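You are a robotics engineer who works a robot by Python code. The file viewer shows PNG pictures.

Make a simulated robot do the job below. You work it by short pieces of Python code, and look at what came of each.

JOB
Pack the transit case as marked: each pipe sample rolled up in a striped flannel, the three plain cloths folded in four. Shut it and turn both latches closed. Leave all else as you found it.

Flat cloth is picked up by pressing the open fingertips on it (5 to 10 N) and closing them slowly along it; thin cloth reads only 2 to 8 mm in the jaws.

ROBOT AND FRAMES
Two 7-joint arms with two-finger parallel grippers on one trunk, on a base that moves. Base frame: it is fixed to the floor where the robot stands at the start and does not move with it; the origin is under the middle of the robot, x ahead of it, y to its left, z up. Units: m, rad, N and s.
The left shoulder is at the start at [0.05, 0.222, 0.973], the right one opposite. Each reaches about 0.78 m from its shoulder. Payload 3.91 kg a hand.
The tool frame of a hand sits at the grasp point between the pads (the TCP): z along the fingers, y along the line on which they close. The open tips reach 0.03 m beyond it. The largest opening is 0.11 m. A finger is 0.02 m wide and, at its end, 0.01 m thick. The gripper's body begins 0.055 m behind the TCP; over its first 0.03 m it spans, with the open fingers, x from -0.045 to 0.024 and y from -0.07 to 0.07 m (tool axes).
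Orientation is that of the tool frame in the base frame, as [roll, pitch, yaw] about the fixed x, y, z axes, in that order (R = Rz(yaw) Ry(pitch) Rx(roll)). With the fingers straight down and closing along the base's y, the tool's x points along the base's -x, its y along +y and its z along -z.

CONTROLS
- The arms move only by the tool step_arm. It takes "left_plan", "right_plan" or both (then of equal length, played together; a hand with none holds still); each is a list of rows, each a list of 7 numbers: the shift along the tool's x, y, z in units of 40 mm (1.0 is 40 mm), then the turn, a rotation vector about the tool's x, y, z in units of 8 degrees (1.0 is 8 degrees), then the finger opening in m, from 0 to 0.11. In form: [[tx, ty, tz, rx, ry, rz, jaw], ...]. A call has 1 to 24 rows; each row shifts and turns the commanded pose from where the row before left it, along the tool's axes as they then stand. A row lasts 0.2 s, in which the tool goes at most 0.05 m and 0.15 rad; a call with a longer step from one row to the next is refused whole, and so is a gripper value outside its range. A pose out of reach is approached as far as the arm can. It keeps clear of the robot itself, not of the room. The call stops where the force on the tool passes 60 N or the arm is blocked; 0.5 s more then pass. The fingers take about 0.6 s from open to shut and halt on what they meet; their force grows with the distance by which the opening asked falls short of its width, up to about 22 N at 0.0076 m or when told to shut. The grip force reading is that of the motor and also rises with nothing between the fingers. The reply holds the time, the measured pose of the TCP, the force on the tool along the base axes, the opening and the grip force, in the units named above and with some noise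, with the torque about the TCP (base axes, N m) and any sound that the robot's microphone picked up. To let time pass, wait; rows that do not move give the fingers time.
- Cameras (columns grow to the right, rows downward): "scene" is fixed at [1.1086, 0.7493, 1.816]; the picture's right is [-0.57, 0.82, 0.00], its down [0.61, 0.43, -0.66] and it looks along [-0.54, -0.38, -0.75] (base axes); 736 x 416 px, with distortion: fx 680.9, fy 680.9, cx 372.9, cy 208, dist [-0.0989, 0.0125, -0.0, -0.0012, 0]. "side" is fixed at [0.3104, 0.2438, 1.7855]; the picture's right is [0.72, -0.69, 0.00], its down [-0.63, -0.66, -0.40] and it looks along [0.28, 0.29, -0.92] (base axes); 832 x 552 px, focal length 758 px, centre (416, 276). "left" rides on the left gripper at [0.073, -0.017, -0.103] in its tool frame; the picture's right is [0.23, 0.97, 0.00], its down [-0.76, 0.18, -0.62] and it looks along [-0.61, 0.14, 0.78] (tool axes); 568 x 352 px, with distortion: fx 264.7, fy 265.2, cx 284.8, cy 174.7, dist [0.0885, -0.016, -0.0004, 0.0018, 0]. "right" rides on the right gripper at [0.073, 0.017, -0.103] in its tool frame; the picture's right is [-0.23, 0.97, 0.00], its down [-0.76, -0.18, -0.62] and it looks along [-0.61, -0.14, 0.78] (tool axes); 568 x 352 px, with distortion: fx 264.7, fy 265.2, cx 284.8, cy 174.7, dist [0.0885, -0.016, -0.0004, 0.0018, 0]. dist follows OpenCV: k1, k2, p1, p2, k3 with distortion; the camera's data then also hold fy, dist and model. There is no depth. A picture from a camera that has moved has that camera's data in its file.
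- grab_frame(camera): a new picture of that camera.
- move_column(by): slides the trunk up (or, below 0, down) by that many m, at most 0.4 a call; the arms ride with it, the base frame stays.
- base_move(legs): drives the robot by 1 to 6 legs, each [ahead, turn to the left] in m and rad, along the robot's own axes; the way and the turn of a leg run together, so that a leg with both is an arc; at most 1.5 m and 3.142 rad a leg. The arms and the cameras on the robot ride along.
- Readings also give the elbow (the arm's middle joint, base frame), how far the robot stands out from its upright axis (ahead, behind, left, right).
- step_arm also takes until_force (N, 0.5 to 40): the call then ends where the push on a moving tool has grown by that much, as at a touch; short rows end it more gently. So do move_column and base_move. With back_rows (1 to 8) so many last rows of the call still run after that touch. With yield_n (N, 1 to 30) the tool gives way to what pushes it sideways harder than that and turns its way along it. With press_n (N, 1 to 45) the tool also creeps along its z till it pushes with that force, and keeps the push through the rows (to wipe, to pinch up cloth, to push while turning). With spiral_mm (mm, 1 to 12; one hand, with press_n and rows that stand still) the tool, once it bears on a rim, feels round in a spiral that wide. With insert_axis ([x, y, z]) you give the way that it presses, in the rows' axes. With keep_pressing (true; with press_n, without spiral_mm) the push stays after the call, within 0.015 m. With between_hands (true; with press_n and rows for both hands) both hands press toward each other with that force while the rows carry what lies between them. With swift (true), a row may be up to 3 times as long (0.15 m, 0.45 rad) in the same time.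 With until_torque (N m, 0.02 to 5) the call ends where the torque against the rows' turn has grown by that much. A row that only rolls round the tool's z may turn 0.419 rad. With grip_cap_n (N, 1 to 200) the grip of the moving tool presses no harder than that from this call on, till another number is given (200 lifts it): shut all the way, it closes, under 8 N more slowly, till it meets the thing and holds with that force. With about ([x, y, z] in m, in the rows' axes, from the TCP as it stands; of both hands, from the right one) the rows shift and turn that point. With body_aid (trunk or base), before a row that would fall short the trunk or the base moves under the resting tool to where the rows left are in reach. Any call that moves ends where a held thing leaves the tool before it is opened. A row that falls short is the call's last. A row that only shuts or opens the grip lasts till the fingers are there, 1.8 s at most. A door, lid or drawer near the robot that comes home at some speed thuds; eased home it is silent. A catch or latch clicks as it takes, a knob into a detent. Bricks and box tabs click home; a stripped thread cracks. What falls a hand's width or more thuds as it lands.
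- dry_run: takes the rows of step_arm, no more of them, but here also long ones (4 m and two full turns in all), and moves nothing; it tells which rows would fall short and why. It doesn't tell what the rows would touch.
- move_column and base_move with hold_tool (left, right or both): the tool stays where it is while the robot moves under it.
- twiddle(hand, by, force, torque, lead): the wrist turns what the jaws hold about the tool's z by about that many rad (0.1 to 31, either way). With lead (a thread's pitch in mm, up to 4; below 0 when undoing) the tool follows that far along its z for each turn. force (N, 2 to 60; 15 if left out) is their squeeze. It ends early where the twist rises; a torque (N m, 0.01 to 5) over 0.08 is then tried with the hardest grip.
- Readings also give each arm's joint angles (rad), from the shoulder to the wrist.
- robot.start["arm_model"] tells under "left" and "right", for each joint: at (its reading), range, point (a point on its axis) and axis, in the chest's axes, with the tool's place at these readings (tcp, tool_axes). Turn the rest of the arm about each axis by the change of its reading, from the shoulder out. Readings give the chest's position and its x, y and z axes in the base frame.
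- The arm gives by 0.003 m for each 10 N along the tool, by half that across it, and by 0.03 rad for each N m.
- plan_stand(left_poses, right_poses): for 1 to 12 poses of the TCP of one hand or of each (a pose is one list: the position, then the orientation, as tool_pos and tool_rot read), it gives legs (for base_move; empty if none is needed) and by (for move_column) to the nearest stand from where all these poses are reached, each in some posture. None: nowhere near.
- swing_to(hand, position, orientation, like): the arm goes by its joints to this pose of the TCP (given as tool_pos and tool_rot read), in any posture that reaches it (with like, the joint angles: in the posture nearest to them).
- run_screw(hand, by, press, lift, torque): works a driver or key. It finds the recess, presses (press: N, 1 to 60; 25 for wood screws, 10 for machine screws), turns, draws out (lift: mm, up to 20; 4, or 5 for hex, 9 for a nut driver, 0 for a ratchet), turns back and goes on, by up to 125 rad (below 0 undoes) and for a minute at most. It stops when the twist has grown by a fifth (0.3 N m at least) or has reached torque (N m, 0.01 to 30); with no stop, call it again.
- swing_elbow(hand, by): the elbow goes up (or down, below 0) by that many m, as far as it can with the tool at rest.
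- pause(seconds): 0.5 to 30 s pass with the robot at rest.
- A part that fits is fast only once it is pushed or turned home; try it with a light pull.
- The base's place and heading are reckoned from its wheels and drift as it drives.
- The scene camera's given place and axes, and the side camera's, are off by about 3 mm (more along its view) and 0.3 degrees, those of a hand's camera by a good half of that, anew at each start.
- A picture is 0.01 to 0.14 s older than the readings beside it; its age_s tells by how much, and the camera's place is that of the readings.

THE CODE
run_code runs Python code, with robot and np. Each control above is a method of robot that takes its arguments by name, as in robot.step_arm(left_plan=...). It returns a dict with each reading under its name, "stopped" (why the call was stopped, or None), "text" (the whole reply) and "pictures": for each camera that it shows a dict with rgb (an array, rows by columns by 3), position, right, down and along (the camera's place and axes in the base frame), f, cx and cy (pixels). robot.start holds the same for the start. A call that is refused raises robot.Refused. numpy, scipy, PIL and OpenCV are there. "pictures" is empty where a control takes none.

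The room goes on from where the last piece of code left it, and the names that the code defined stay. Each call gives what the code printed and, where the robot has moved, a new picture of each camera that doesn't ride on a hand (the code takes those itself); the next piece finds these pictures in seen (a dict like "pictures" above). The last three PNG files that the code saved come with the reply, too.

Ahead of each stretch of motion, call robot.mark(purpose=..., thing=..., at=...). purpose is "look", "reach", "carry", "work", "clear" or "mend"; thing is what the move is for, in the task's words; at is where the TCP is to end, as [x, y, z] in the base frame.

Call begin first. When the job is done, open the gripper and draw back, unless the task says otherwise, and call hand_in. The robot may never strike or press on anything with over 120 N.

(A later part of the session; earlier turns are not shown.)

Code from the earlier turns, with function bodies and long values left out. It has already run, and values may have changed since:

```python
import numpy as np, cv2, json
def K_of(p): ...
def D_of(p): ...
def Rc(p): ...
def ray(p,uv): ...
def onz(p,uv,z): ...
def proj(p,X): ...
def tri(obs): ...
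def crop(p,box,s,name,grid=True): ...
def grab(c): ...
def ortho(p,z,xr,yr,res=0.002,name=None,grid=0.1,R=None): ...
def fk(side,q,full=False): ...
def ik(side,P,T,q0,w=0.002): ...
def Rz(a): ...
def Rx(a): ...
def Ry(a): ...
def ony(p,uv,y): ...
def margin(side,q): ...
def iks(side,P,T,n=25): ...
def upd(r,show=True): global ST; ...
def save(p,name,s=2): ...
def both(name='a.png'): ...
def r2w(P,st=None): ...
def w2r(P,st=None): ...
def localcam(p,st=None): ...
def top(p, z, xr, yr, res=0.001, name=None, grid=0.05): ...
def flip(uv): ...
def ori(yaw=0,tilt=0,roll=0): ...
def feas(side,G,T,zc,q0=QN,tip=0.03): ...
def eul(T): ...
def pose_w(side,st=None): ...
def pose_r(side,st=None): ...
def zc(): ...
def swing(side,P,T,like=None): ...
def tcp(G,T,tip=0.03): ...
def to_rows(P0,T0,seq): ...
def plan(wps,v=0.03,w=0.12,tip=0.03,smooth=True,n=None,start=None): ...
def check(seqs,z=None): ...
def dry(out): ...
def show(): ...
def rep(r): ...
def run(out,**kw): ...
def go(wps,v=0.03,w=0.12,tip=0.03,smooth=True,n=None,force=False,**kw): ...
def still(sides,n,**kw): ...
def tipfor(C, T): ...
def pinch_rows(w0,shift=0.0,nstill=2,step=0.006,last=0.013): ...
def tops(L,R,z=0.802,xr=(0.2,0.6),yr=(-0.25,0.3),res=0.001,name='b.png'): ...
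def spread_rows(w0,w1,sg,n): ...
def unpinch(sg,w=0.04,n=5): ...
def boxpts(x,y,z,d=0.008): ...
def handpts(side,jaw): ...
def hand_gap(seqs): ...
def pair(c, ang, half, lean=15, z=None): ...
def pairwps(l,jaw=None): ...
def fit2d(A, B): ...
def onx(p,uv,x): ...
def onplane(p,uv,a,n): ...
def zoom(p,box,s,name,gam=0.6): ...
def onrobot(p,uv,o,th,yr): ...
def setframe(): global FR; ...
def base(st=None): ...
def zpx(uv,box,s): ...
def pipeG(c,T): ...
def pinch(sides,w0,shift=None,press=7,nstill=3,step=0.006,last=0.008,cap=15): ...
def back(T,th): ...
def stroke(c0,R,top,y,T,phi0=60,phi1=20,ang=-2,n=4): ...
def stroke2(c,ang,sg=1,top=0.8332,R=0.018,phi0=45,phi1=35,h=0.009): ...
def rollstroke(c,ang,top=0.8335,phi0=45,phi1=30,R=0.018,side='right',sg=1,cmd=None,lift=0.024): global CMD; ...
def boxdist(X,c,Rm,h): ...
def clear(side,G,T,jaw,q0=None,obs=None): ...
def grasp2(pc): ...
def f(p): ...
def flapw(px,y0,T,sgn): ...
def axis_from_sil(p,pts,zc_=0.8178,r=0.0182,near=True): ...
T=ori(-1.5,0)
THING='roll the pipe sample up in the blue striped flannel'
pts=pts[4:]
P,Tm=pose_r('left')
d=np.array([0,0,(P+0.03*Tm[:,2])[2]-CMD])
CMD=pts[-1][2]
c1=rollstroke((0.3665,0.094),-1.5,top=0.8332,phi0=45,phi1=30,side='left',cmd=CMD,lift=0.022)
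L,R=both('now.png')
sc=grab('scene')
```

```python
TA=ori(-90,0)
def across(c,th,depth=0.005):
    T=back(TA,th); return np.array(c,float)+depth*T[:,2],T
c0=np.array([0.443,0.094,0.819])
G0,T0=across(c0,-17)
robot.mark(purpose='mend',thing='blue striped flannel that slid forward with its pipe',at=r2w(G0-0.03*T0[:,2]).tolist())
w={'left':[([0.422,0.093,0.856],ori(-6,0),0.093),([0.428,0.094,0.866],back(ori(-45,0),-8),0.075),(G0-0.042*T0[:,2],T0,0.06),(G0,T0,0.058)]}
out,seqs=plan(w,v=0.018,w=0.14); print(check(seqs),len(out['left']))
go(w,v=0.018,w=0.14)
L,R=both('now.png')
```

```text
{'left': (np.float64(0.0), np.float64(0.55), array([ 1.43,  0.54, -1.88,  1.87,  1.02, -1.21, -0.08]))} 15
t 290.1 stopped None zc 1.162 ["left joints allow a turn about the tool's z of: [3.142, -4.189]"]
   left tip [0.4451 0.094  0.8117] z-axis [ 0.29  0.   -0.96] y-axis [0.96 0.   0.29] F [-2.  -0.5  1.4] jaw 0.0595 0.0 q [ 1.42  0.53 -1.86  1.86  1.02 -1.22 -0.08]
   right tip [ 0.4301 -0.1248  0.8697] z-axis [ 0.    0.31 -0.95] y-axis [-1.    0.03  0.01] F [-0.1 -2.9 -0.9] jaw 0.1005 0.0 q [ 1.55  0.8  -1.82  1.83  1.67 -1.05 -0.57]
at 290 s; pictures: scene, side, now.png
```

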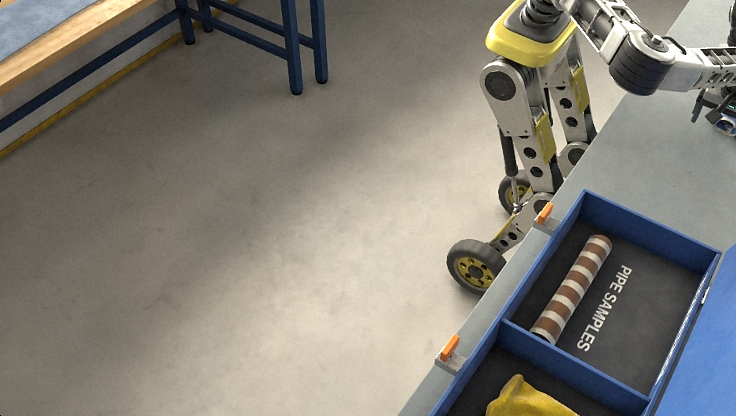

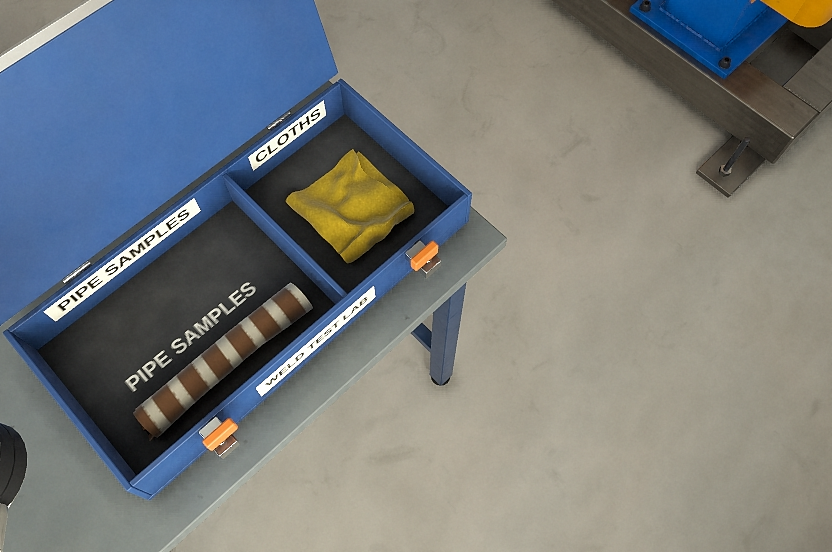

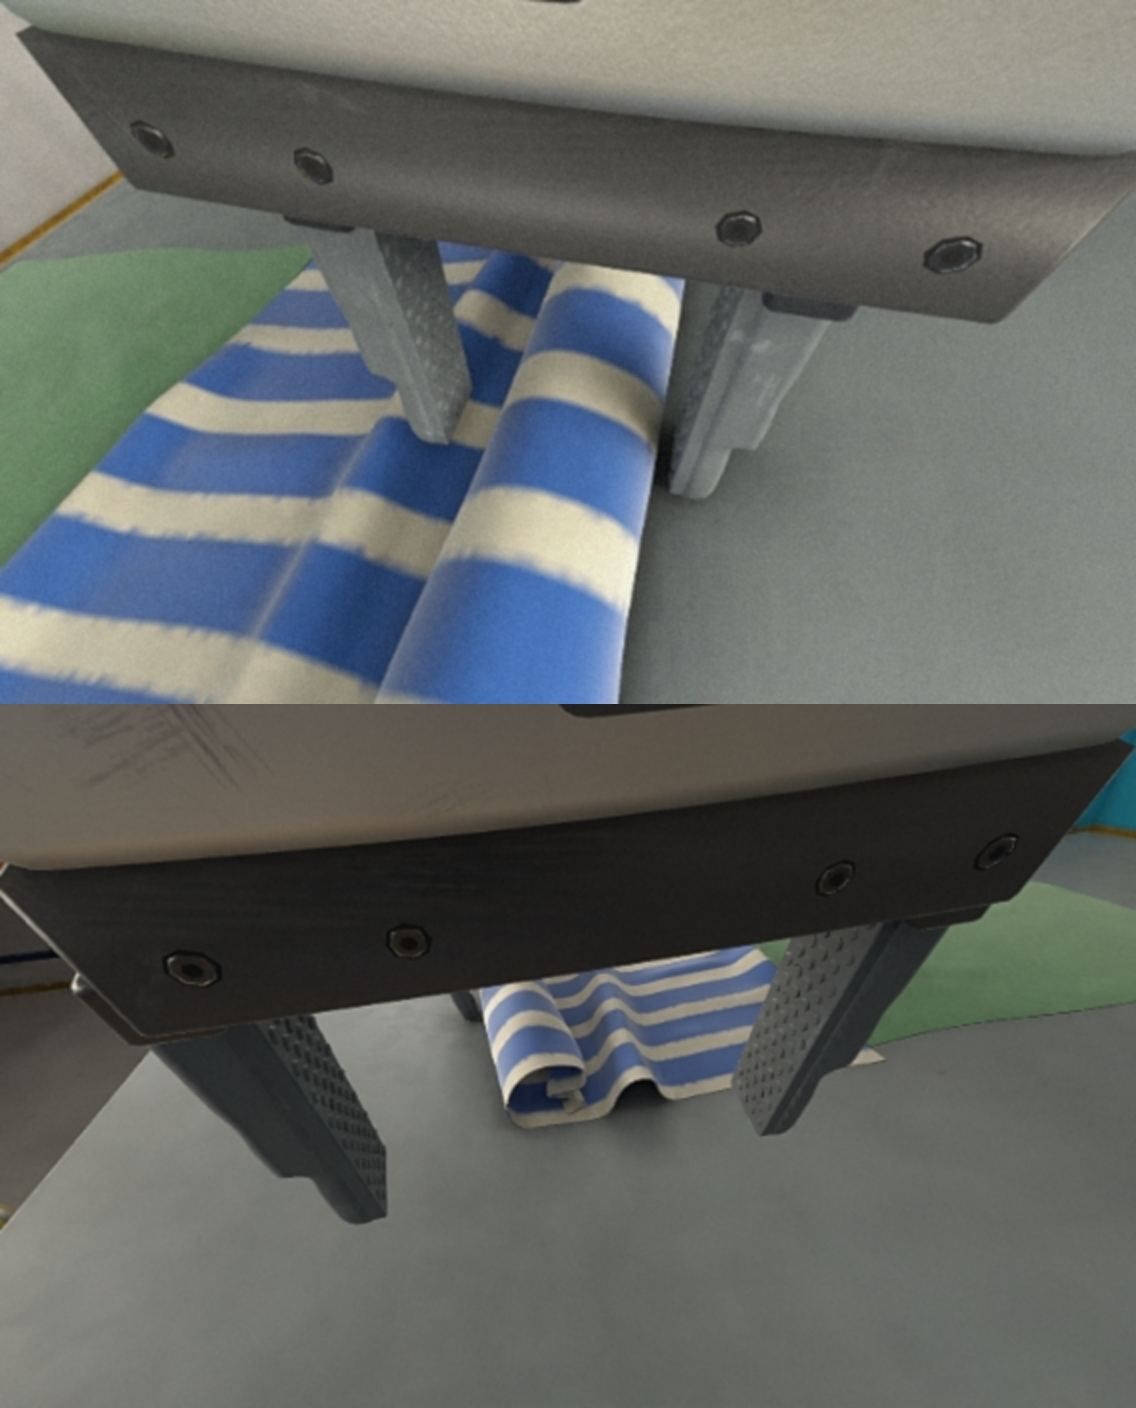

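```python
P,Tm=pose_r('left'); dz=(Tm.T@np.array([-0.005,0,0.001])/0.04).tolist()
run({'left':[dz+[0,0,0,0.048],[0,0,0,0,0,0,0.0]]},grip_cap_n=200)
L,R=both('now.png')
```

```text
t 291.3 stopped None zc 1.162 ["left joints allow a turn about the tool's z of: [3.142, -4.189]"]
   left tip [0.4401 0.0939 0.8123] z-axis [ 0.29  0.   -0.96] y-axis [0.96 0.   0.29] F [-0.5 -0.6  0.3] jaw 0.036 22.4 q [ 1.42  0.54 -1.86  1.88  1.01 -1.23 -0.07]
   right tip [ 0.4302 -0.1247  0.8696] z-axis [ 0.    0.31 -0.95] y-axis [-1.    0.03  0.01] F [ 0.1 -2.8 -0.8] jaw 0.1005 0.0 q [ 1.55  0.8  -1.82  1.83  1.67 -1.05 -0.57]
at 291 s; pictures: scene, side, now.png
```

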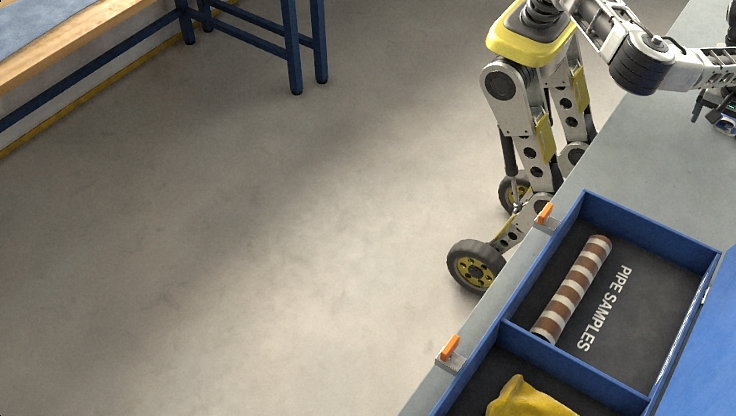

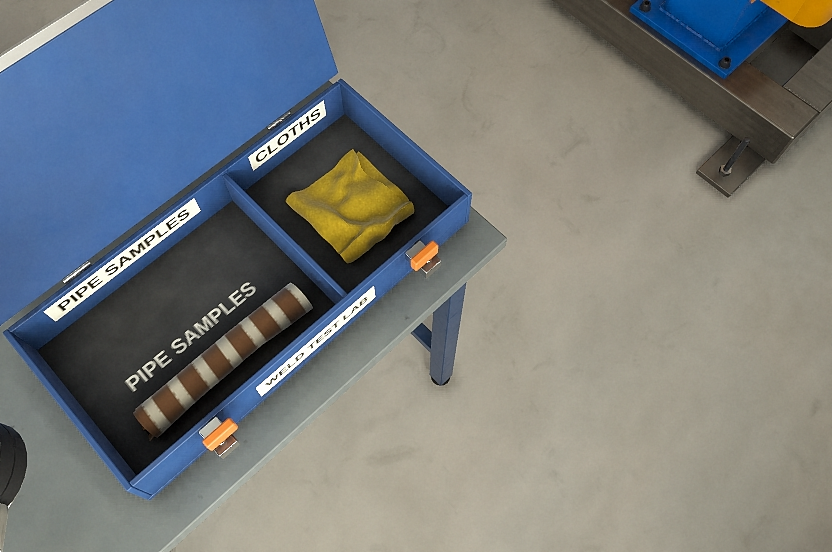

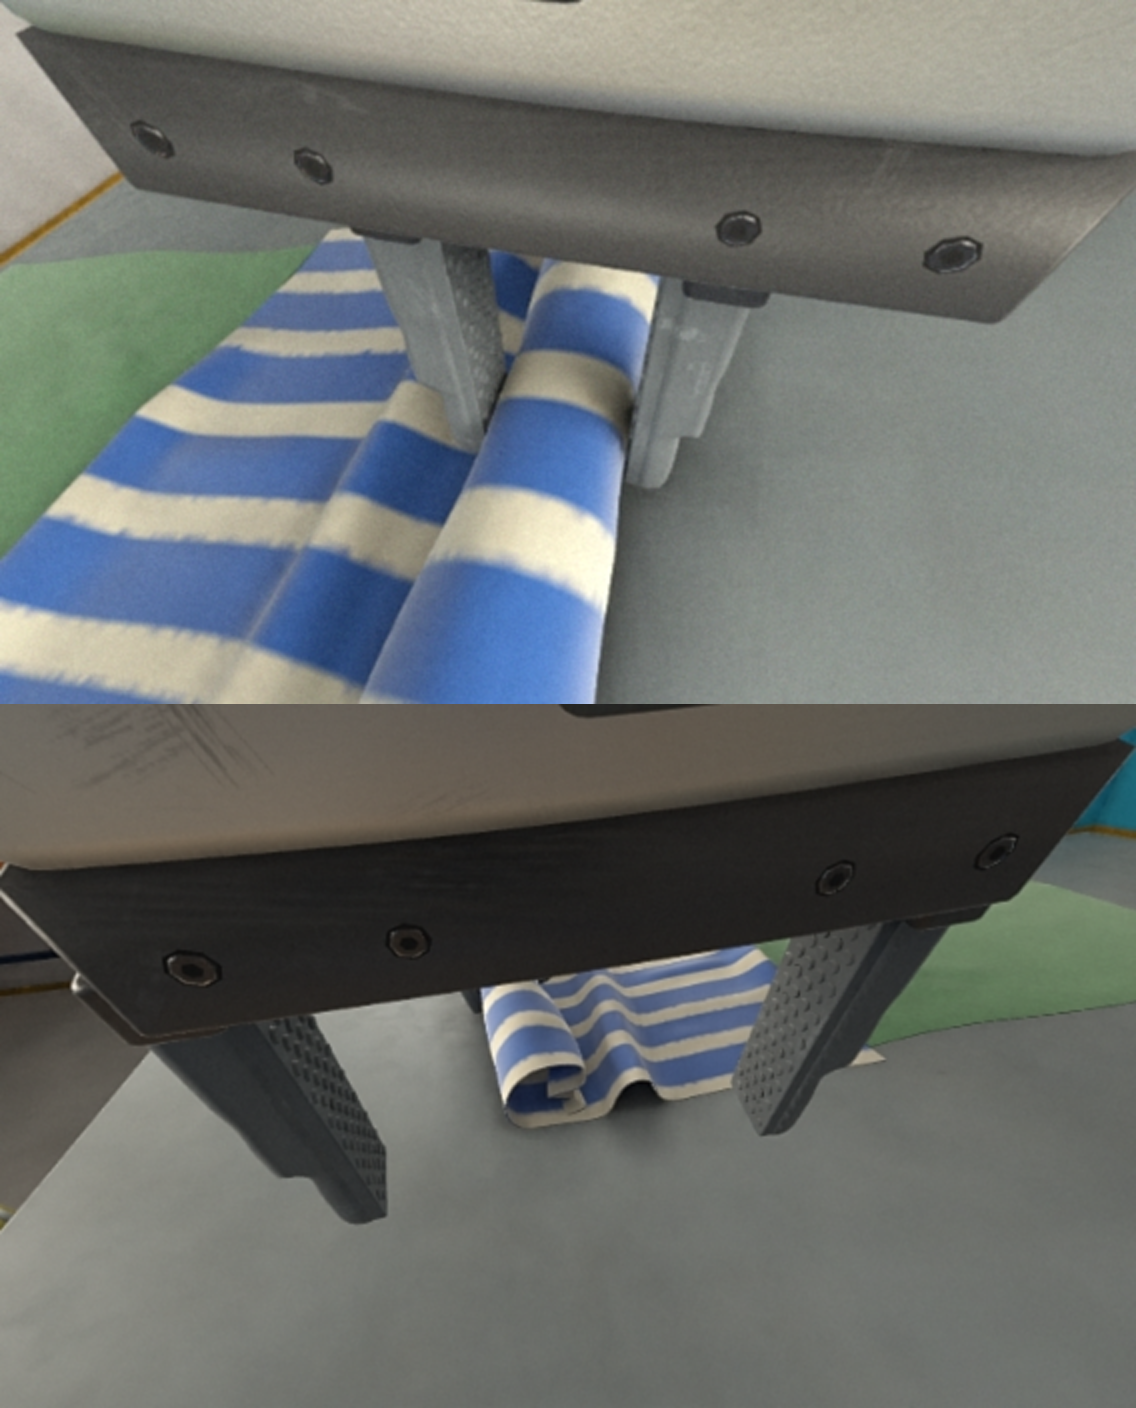

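```python
w={'left':[across((0.42,0.094,0.8205),-8,0.007),across((0.39,0.094,0.822),8,0.007),across((0.362,0.094,0.8225),25,0.007)]}
robot.mark(purpose='mend',thing='blue striped flannel that slid forward with its pipe',at=r2w(w['left'][-1][0]-0.03*w['left'][-1][1][:,2]).tolist())
out,seqs=plan(w,v=0.008,w=0.07); print(check(seqs),len(out['left']))
go(w,v=0.008,w=0.07)
L,R=both('now.png')
sc=grab('scene'); crop(sc,(660,70,736,160),11,'b.png',False)
```

```text
{'left': (np.float64(0.0), np.float64(0.51), array([ 1.34,  0.46, -1.74,  1.55,  1.76, -1.5 , -0.5 ]))} 11
t 293.9 stopped None zc 1.164 ["left joints allow a turn about the tool's z of: [2.443, -3.84]"]
   left tip [0.3591 0.0935 0.8165] z-axis [-0.42 -0.   -0.91] y-axis [ 0.91 -0.   -0.42] F [ 1.9 -0.3 -2.4] jaw 0.0355 21.1 q [ 1.36  0.46 -1.77  1.56  1.77 -1.48 -0.5 ]
   right tip [ 0.4301 -0.1247  0.8695] z-axis [ 0.    0.31 -0.95] y-axis [-1.    0.03  0.01] F [-0.3 -4.2 -0.6] jaw 0.1005 0.0 q [ 1.55  0.8  -1.82  1.82  1.67 -1.05 -0.57]
at 294 s; pictures: scene, side, now.png, b.png
```

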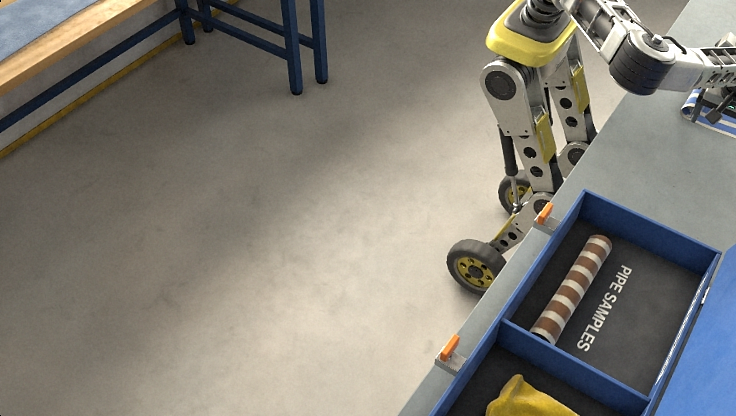

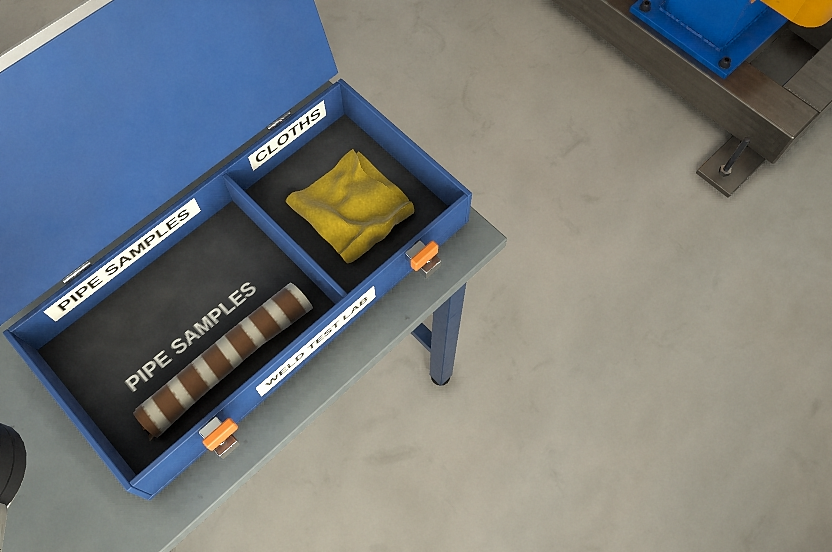

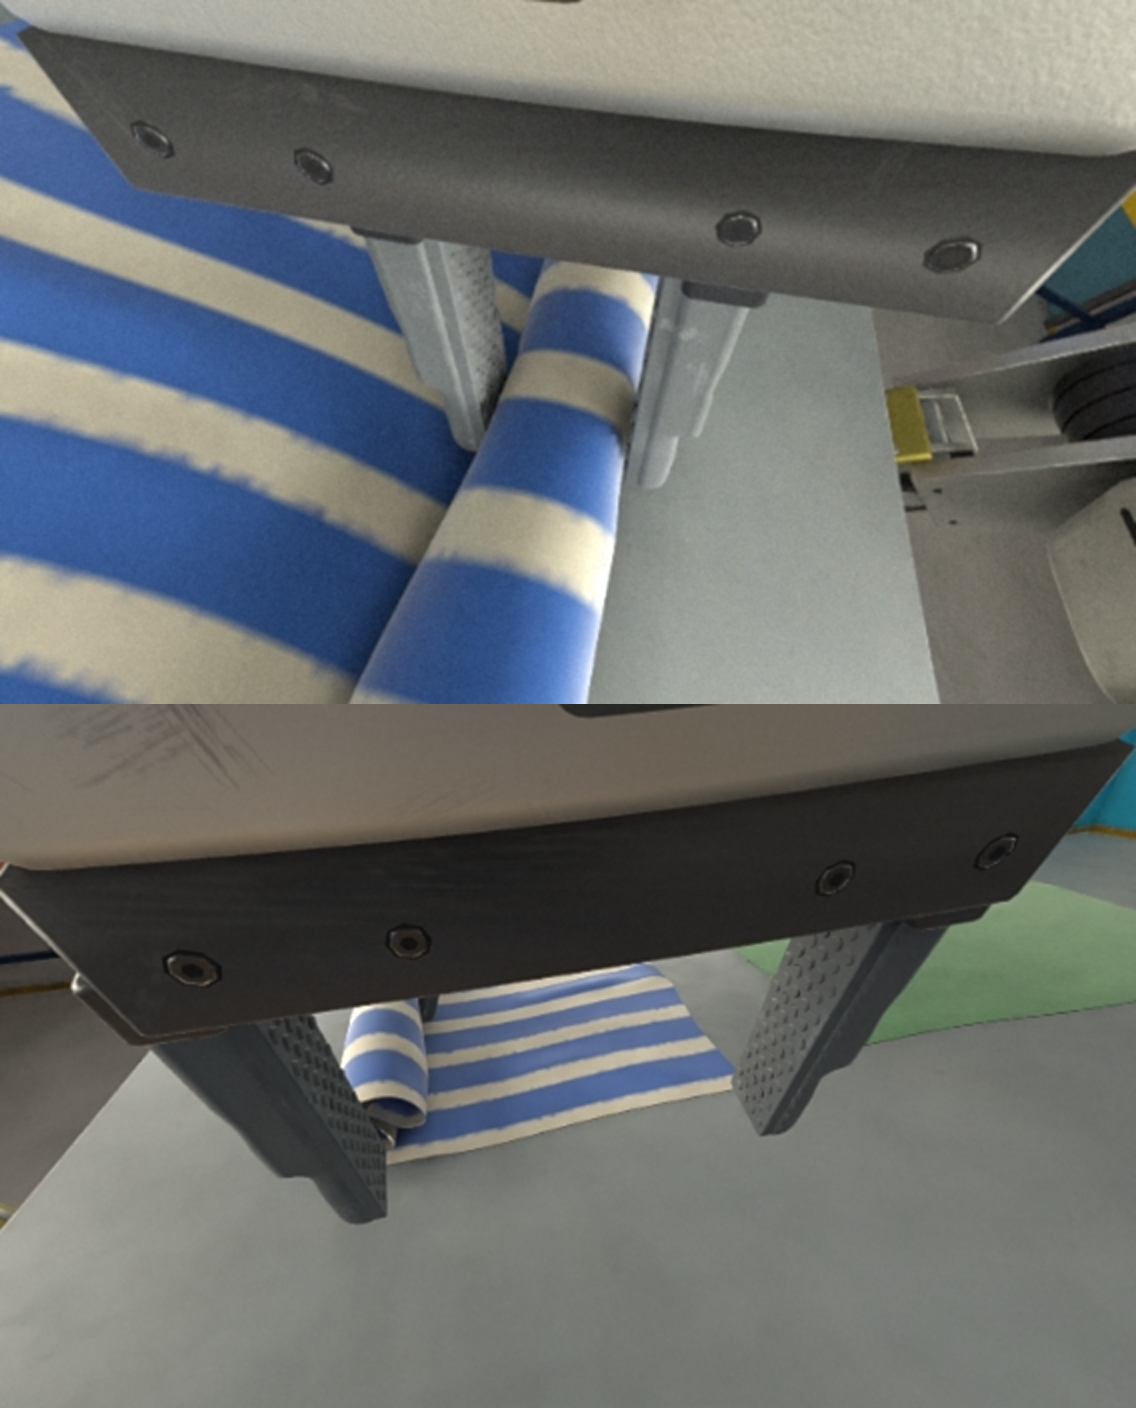

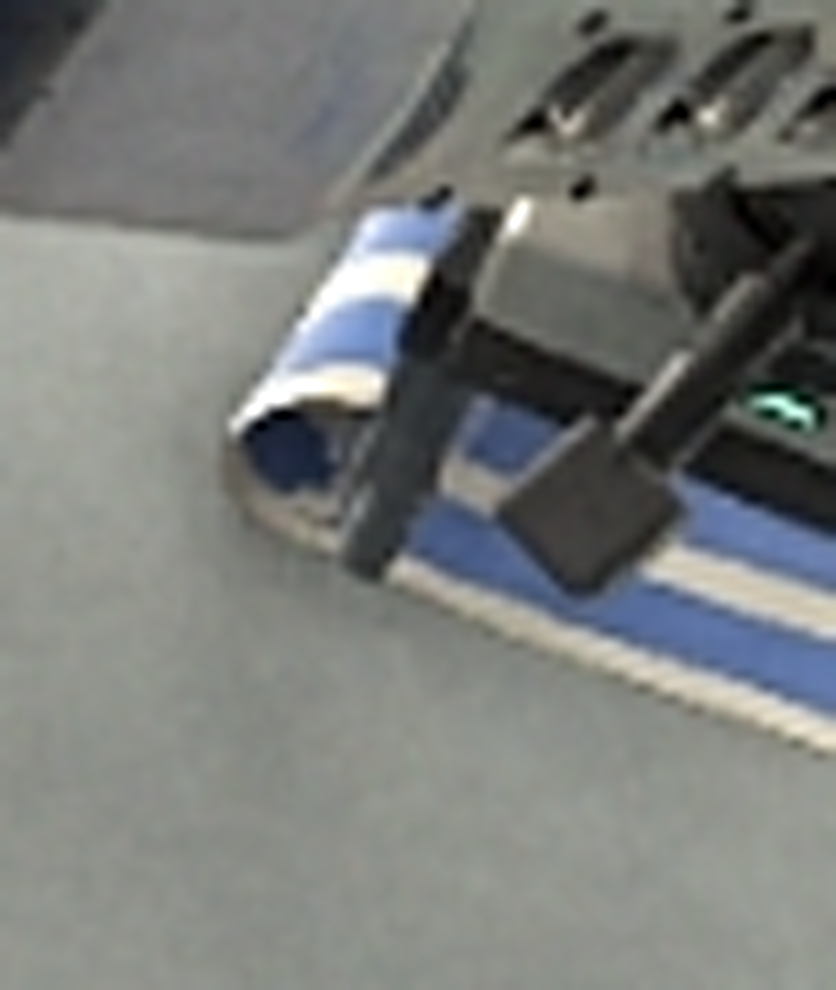

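```python
P,Tm=pose_r('left'); dz=(Tm.T@np.array([0,0,-0.0015])/0.04).tolist()
run({'left':[dz+[0,0,0,0.0],[0,0,0,0,0,0,0.037],[0,0,-0.03,0,0,0,0.046],[0,0,-0.05,0,0,0,0.048]]})
P,Tm=pose_r('left'); Gm=P+0.03*Tm[:,2]
robot.mark(purpose='work',thing=THING,at=r2w([0.345,0.094,0.885]).tolist())
w={'left':[(Gm-0.028*Tm[:,2],Tm,0.052),([0.372,0.094,0.866],back(ori(-55,0),12),0.07),([0.345,0.094,0.857],ori(-1,0),0.095)]}
go(w,v=0.018,w=0.14)
L,R=both('now.png')
tops(L,R,z=0.819,xr=(0.30,0.62),yr=(-0.07,0.26),res=0.0006,name='b.png')
```

```text
t 295.1 stopped None zc 1.164 ["left joints allow a turn about the tool's z of: [2.443, -3.84]"]
   left tip [0.3601 0.094  0.8175] z-axis [-0.42 -0.   -0.91] y-axis [ 0.91 -0.   -0.42] F [-0.2 -0.9 -1.3] jaw 0.0486 0.0 q [ 1.36  0.46 -1.76  1.55  1.77 -1.48 -0.51]
   right tip [ 0.43   -0.1247  0.8696] z-axis [ 0.    0.31 -0.95] y-axis [-1.    0.03  0.01] F [-0.2 -4.3 -0.6] jaw 0.1005 0.0 q [ 1.55  0.8  -1.82  1.82  1.67 -1.05 -0.57]
t 298.4 stopped None zc 1.165 ["left joints allow a turn about the tool's z of: [4.363, -1.571]"]
   left tip [0.3452 0.0937 0.8576] z-axis [-0.01 -0.   -1.  ] y-axis [ 0.02  1.   -0.  ] F [ 1.  -0.  -0.3] jaw 0.0949 0.1 q [ 1.53  0.59 -1.84  2.07  1.4  -1.33  1.48]
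   right tip [ 0.4301 -0.1249  0.8695] z-axis [ 0.    0.31 -0.95] y-axis [-1.    0.03  0.01] F [ 0.3 -3.1 -2.4] jaw 0.1005 0.0 q [ 1.54  0.8  -1.82  1.82  1.66 -1.04 -0.57]
at 298 s; pictures: scene, side, now.png, b.png
```

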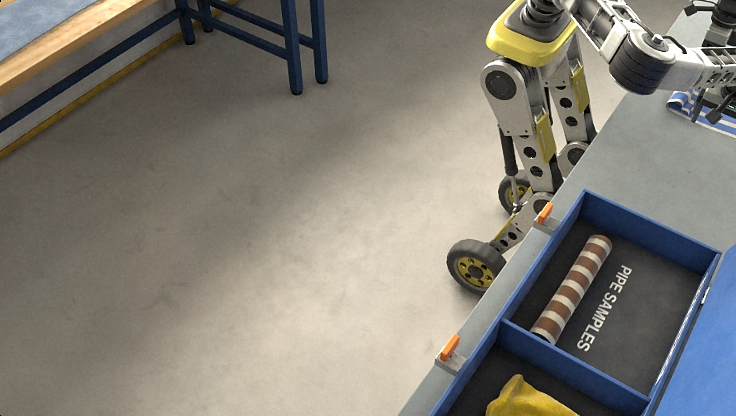

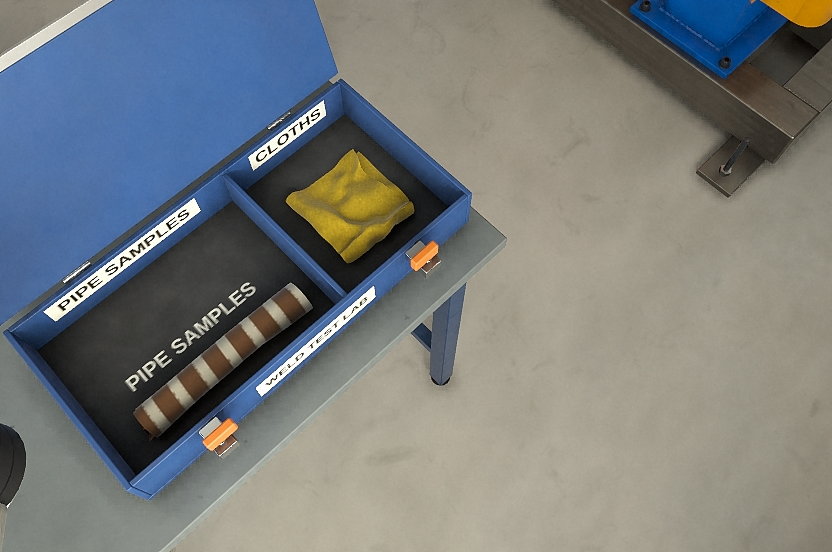

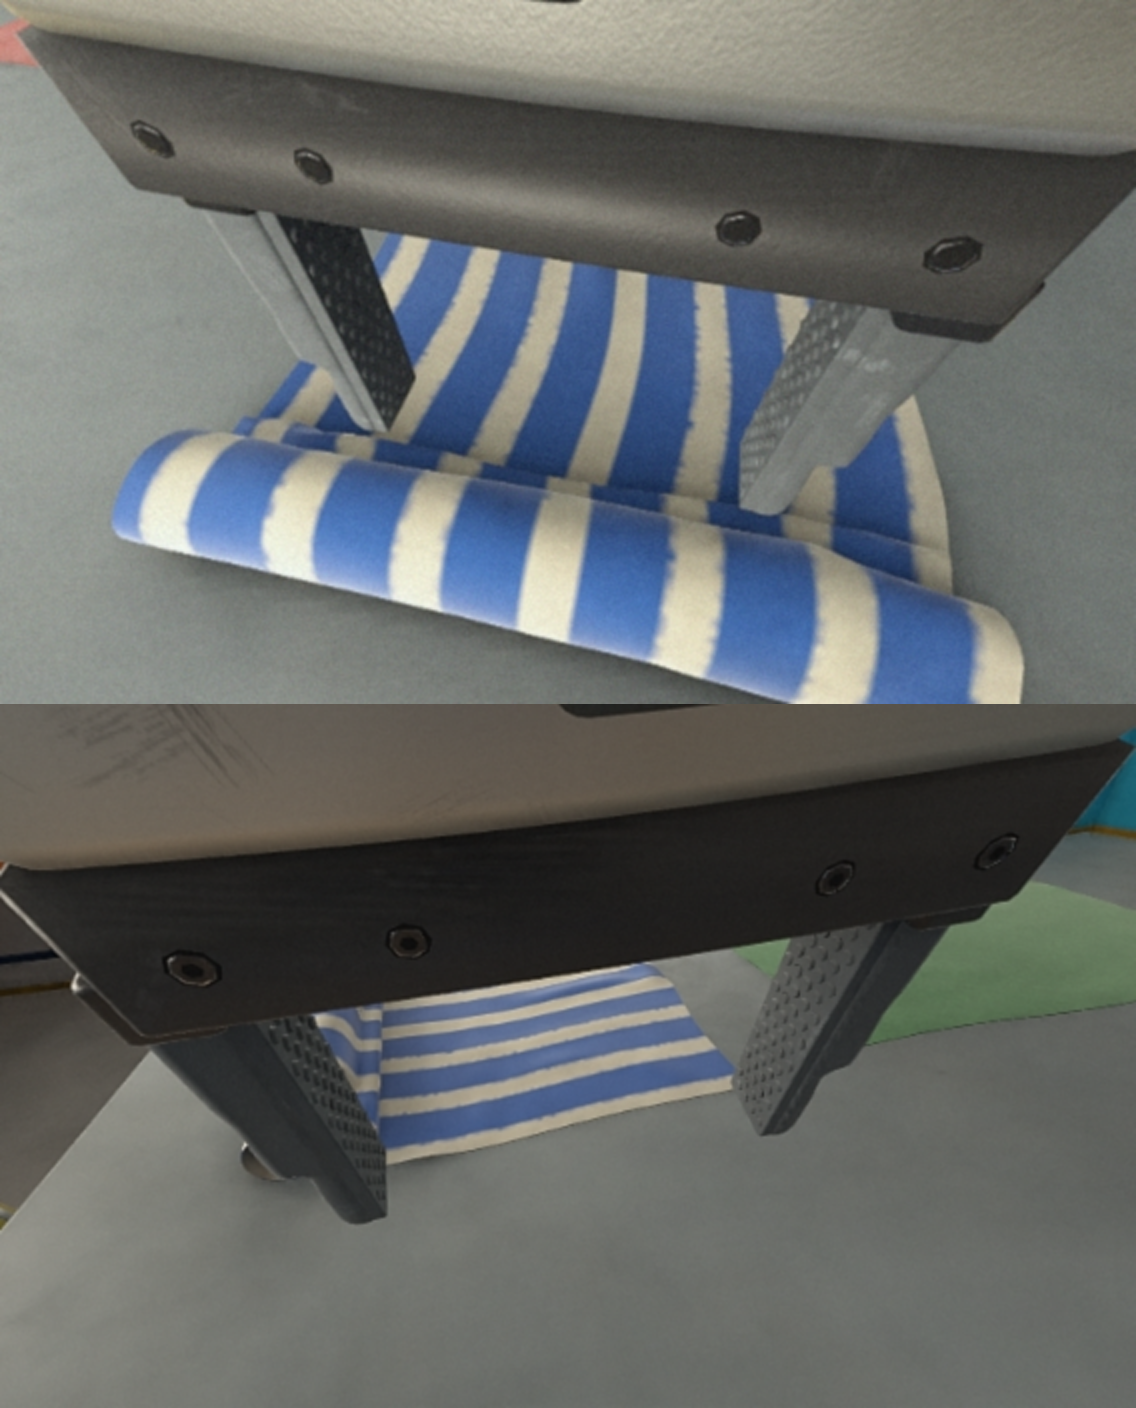

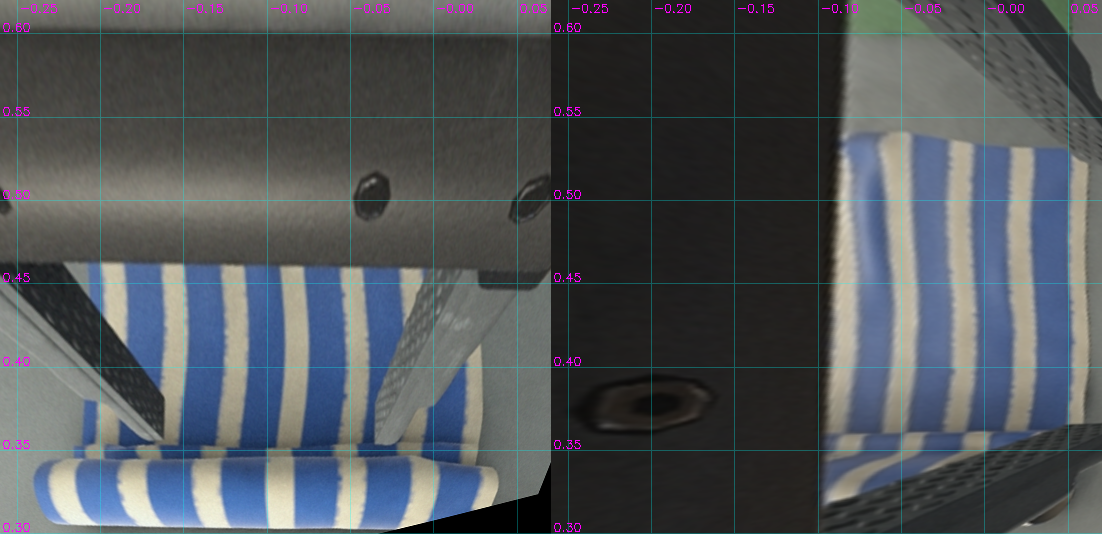

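```python
TS=ori(-1-25,0)
pts,c1=stroke2((0.3225,0.094),-1,top=0.8332,R=0.018,phi0=40,phi1=30,h=0.0205)
mid=(pts[3]+pts[4])/2+[0,0,0.0003]
pts=pts[:4]+[mid]+[p+[0,0,0.001] for p in pts[4:]]
print(np.round(pts,4),c1)
robot.mark(purpose='work',thing=THING,at=r2w(pts[-1]+[0,0,0.03]).tolist())
go({'left':[([0.30,0.0945,0.855],ori(-15,0),0.055),(pts[0]+[-0.007,0,0.012],TS,0.042),(pts[0]+[-0.006,0,0.002],TS,0.04)]},v=0.018,w=0.14)
P,Tm=pose_r('left'); G=P+0.03*Tm[:,2]
if G[2]-pts[0][2]<0.004:
    go({'left':[(p,TS) for p in pts]},v=0.008,smooth=False); CMD=pts[-1][2]
L,R=both('now.png')
tops(L,R,z=0.819,xr=(0.30,0.62),yr=(-0.07,0.26),res=0.0006,name='b.png')
```

```text
[[0.2904 0.0946 0.829 ]
 [0.2981 0.0944 0.8313]
 [0.3062 0.0943 0.8327]
 [0.3146 0.0941 0.8332]
 [0.3556 0.0934 0.8335]
 [0.3966 0.0927 0.8342]
 [0.4059 0.0925 0.8336]
 [0.415  0.0924 0.8318]] [0.3855 0.0929]
t 299.8 stopped None zc 1.164 ["left joints allow a turn about the tool's z of: [4.363, -2.094]"]
   left tip [0.2846 0.0947 0.8307] z-axis [ 0.01  0.   -1.  ] y-axis [0.44 0.9  0.  ] F [-0.7 -1.1  1.9] jaw 0.0398 0.0 q [ 1.5   0.58 -1.95  2.25  1.24 -1.29  1.28]
   right tip [ 0.43   -0.1246  0.8698] z-axis [ 0.    0.31 -0.95] y-axis [-1.    0.03  0.01] F [ 0.3 -3.2 -2.3] jaw 0.1005 0.1 q [ 1.55  0.8  -1.82  1.83  1.67 -1.05 -0.57]
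t 303.5 stopped None zc 1.167 ["left joints allow a turn about the tool's z of: [3.84, -2.094]"]
   left tip [0.4163 0.0924 0.835 ] z-axis [-0.   -0.01 -1.  ] y-axis [ 0.44  0.9  -0.01] F [-0.8 -1.   6.3] jaw 0.0398 0.0 q [ 1.51  0.51 -1.86  1.76  1.46 -1.26  0.82]
   right tip [ 0.43   -0.1248  0.8697] z-axis [ 0.    0.31 -0.95] y-axis [-1.    0.03  0.01] F [-0.1 -2.  -2. ] jaw 0.1005 0.0 q [ 1.54  0.8  -1.82  1.82  1.66 -1.04 -0.57]
at 304 s; pictures: scene, side, now.png, b.png
```

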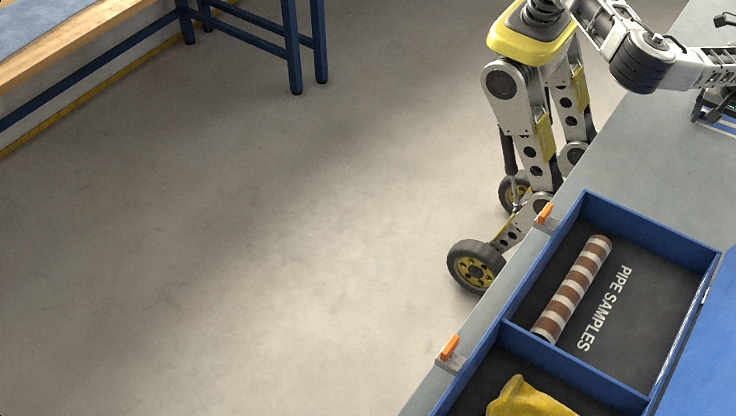

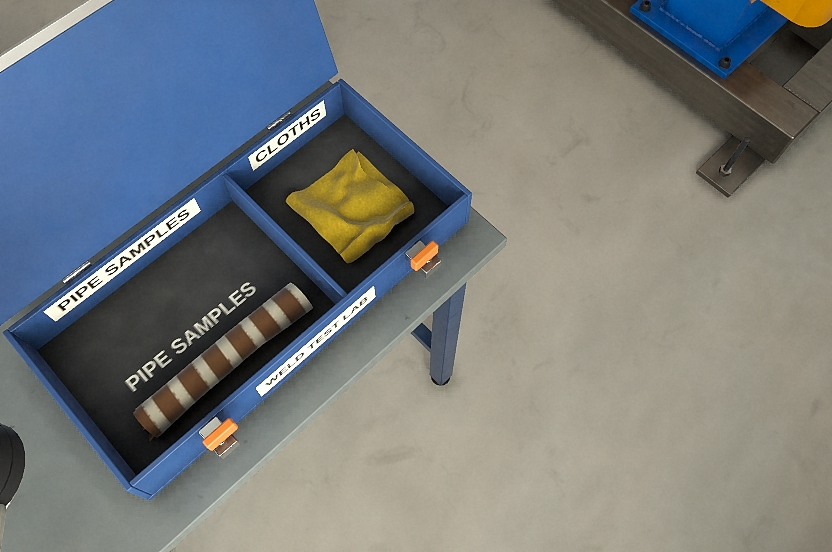

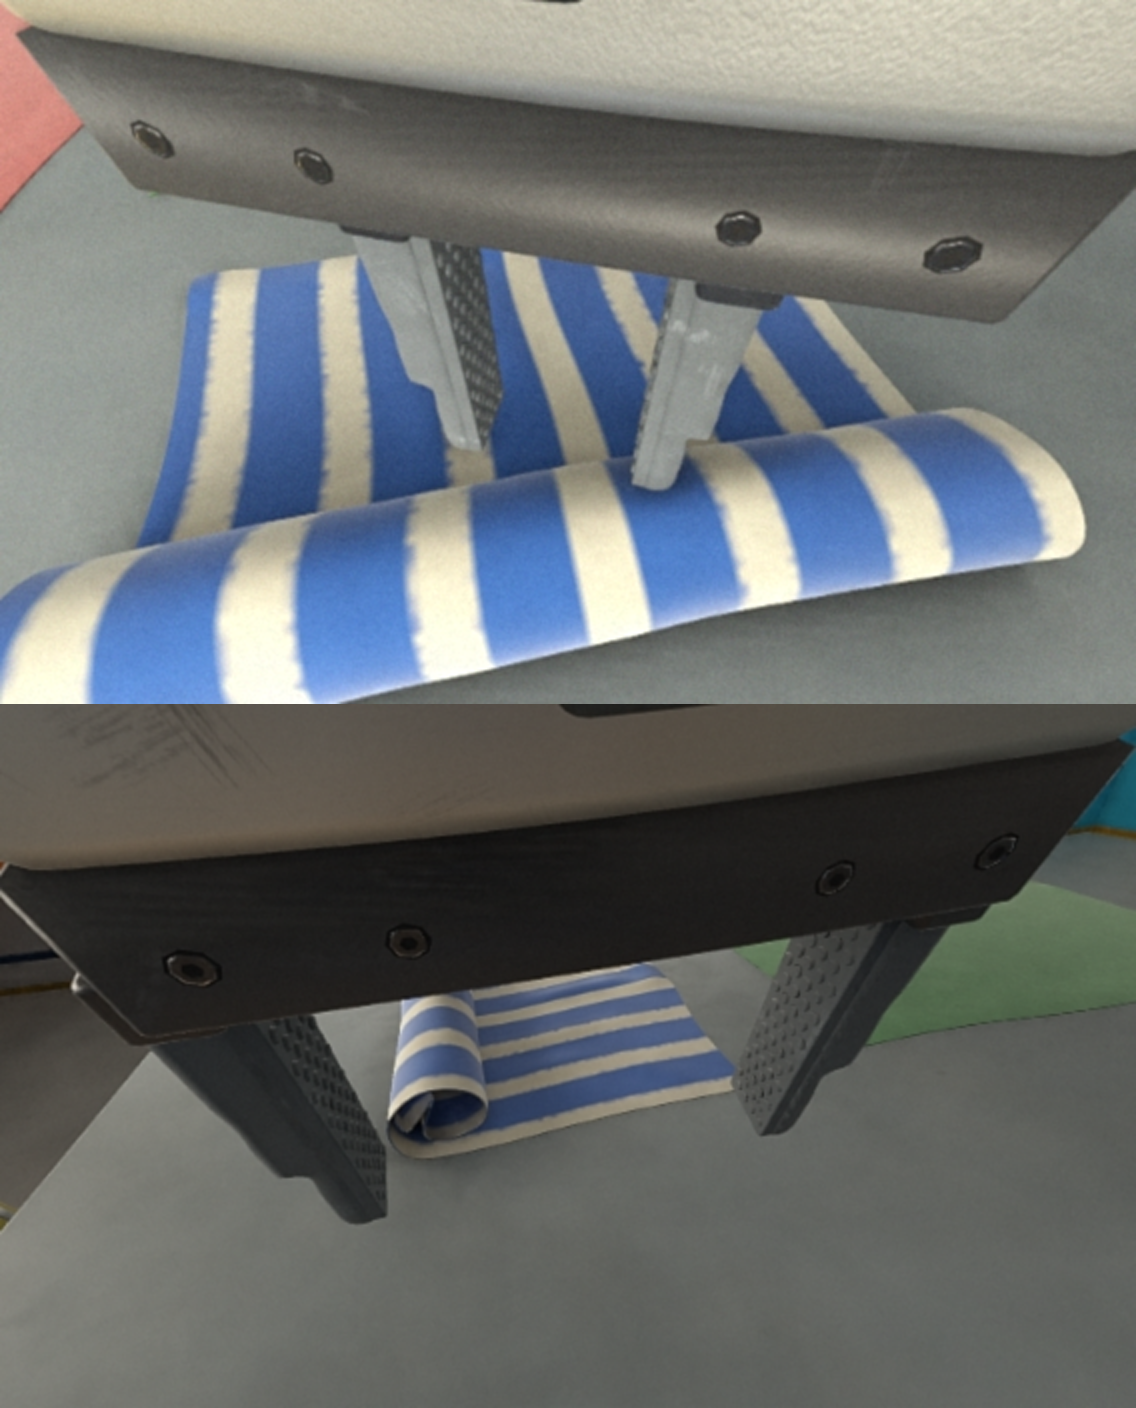

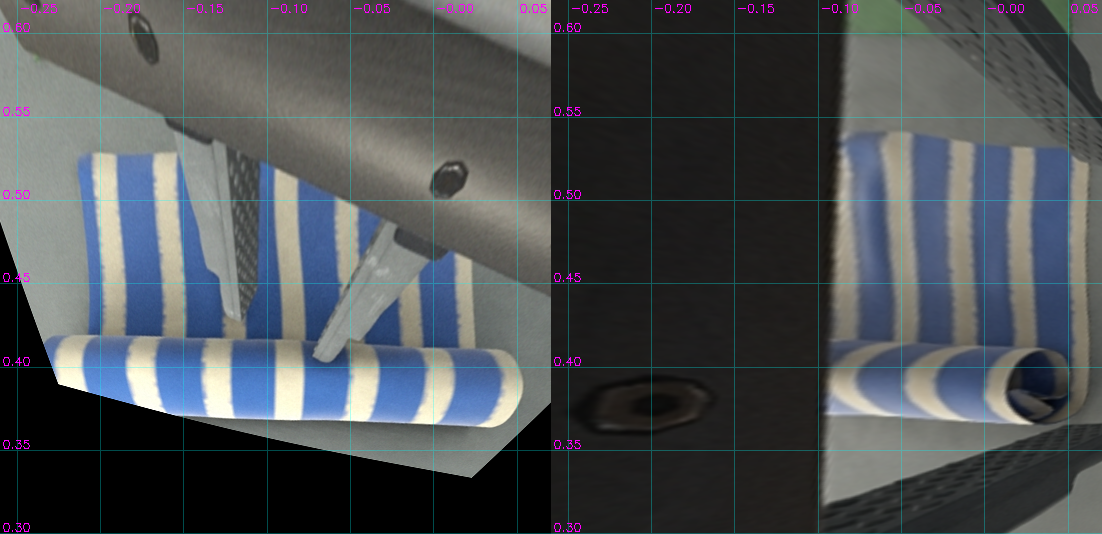

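```python
def roll_back_edge(p,ys=(0.03,0.05,0.07),z=0.82,xr=(0.30,0.60)):
    # near silhouette of the blue/white roll as seen by camera p, and from it the axis
    q=localcam(p); xs=np.arange(*xr,0.0005); res=[]
    for y in ys:
        uv=proj(q,np.c_[xs,np.full(len(xs),y),np.full(len(xs),z)])
        col=cv2.remap(p['rgb'],uv[:,0].astype('f4')[None],uv[:,1].astype('f4')[None],cv2.INTER_LINEAR)[0].astype(float)
        m=(col[:,2]-col[:,0]>25)|((col[:,0]-col[:,2]>9)&(col.sum(1)>400))
        ok=np.convolve(m,np.ones(16),'valid')>=15
        if ok.any():
            x=xs[np.argmax(ok)]; a=np.arctan2(x-q['position'][0],q['position'][2]-z); res.append(x+0.0205/np.cos(a))
    return np.round(res,4)
print(roll_back_edge(R),roll_back_edge(L,ys=(0.04,0.07,0.1,0.13),xr=(0.355,0.6)))
def ret(c,top,R_,h,phi0,cmd,TS,ang):
    pts,_=stroke2(c,ang,top=top,R=R_,phi0=phi0,phi1=30,h=h)
    P,Tm=pose_r('left'); G=P+0.03*Tm[:,2]; d=np.array([0,0,G[2]-cmd]); zz=top+0.022
    go({'left':[(np.r_[G[0]+0.003,G[1],zz-0.004]+d,TS),(np.r_[((G+pts[0])/2)[:2],zz+0.002]+d,TS),(np.r_[pts[0][0]-0.005,pts[0][1],zz-0.008]+d,TS)]},v=0.02)
ret((0.39,0.093),0.8352,0.0195,0.0205,50,CMD,TS,-1)
L,R=both('now.png')
print(roll_back_edge(R),roll_back_edge(L,ys=(0.0,0.02,0.17,0.19),xr=(0.33,0.6)))
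tops(L,R,z=0.819,xr=(0.30,0.62),yr=(-0.07,0.26),res=0.0006,name='b.png')
```

```text
[0.3936 0.3936 0.4048] [0.3898 0.3888 0.3888 0.3924]
t 304.9 stopped None zc 1.161 ["left joints allow a turn about the tool's z of: [4.014, -1.92]"]
   left tip [0.3482 0.0947 0.8494] z-axis [ 0.    0.01 -1.  ] y-axis [0.44 0.9  0.01] F [ 1.5 -0.5  0. ] jaw 0.0398 0.0 q [ 1.57  0.57 -1.9   2.05  1.41 -1.29  1.05]
   right tip [ 0.4301 -0.1248  0.87  ] z-axis [ 0.    0.31 -0.95] y-axis [-1.    0.03  0.01] F [ 2.1 -2.5 -3.2] jaw 0.1005 0.2 q [ 1.55  0.8  -1.82  1.83  1.67 -1.05 -0.57]
[0.3965 0.3955 0.3965] [0.3916 0.3868 0.3911 0.3921]
at 305 s; pictures: scene, side, now.png, b.png
```

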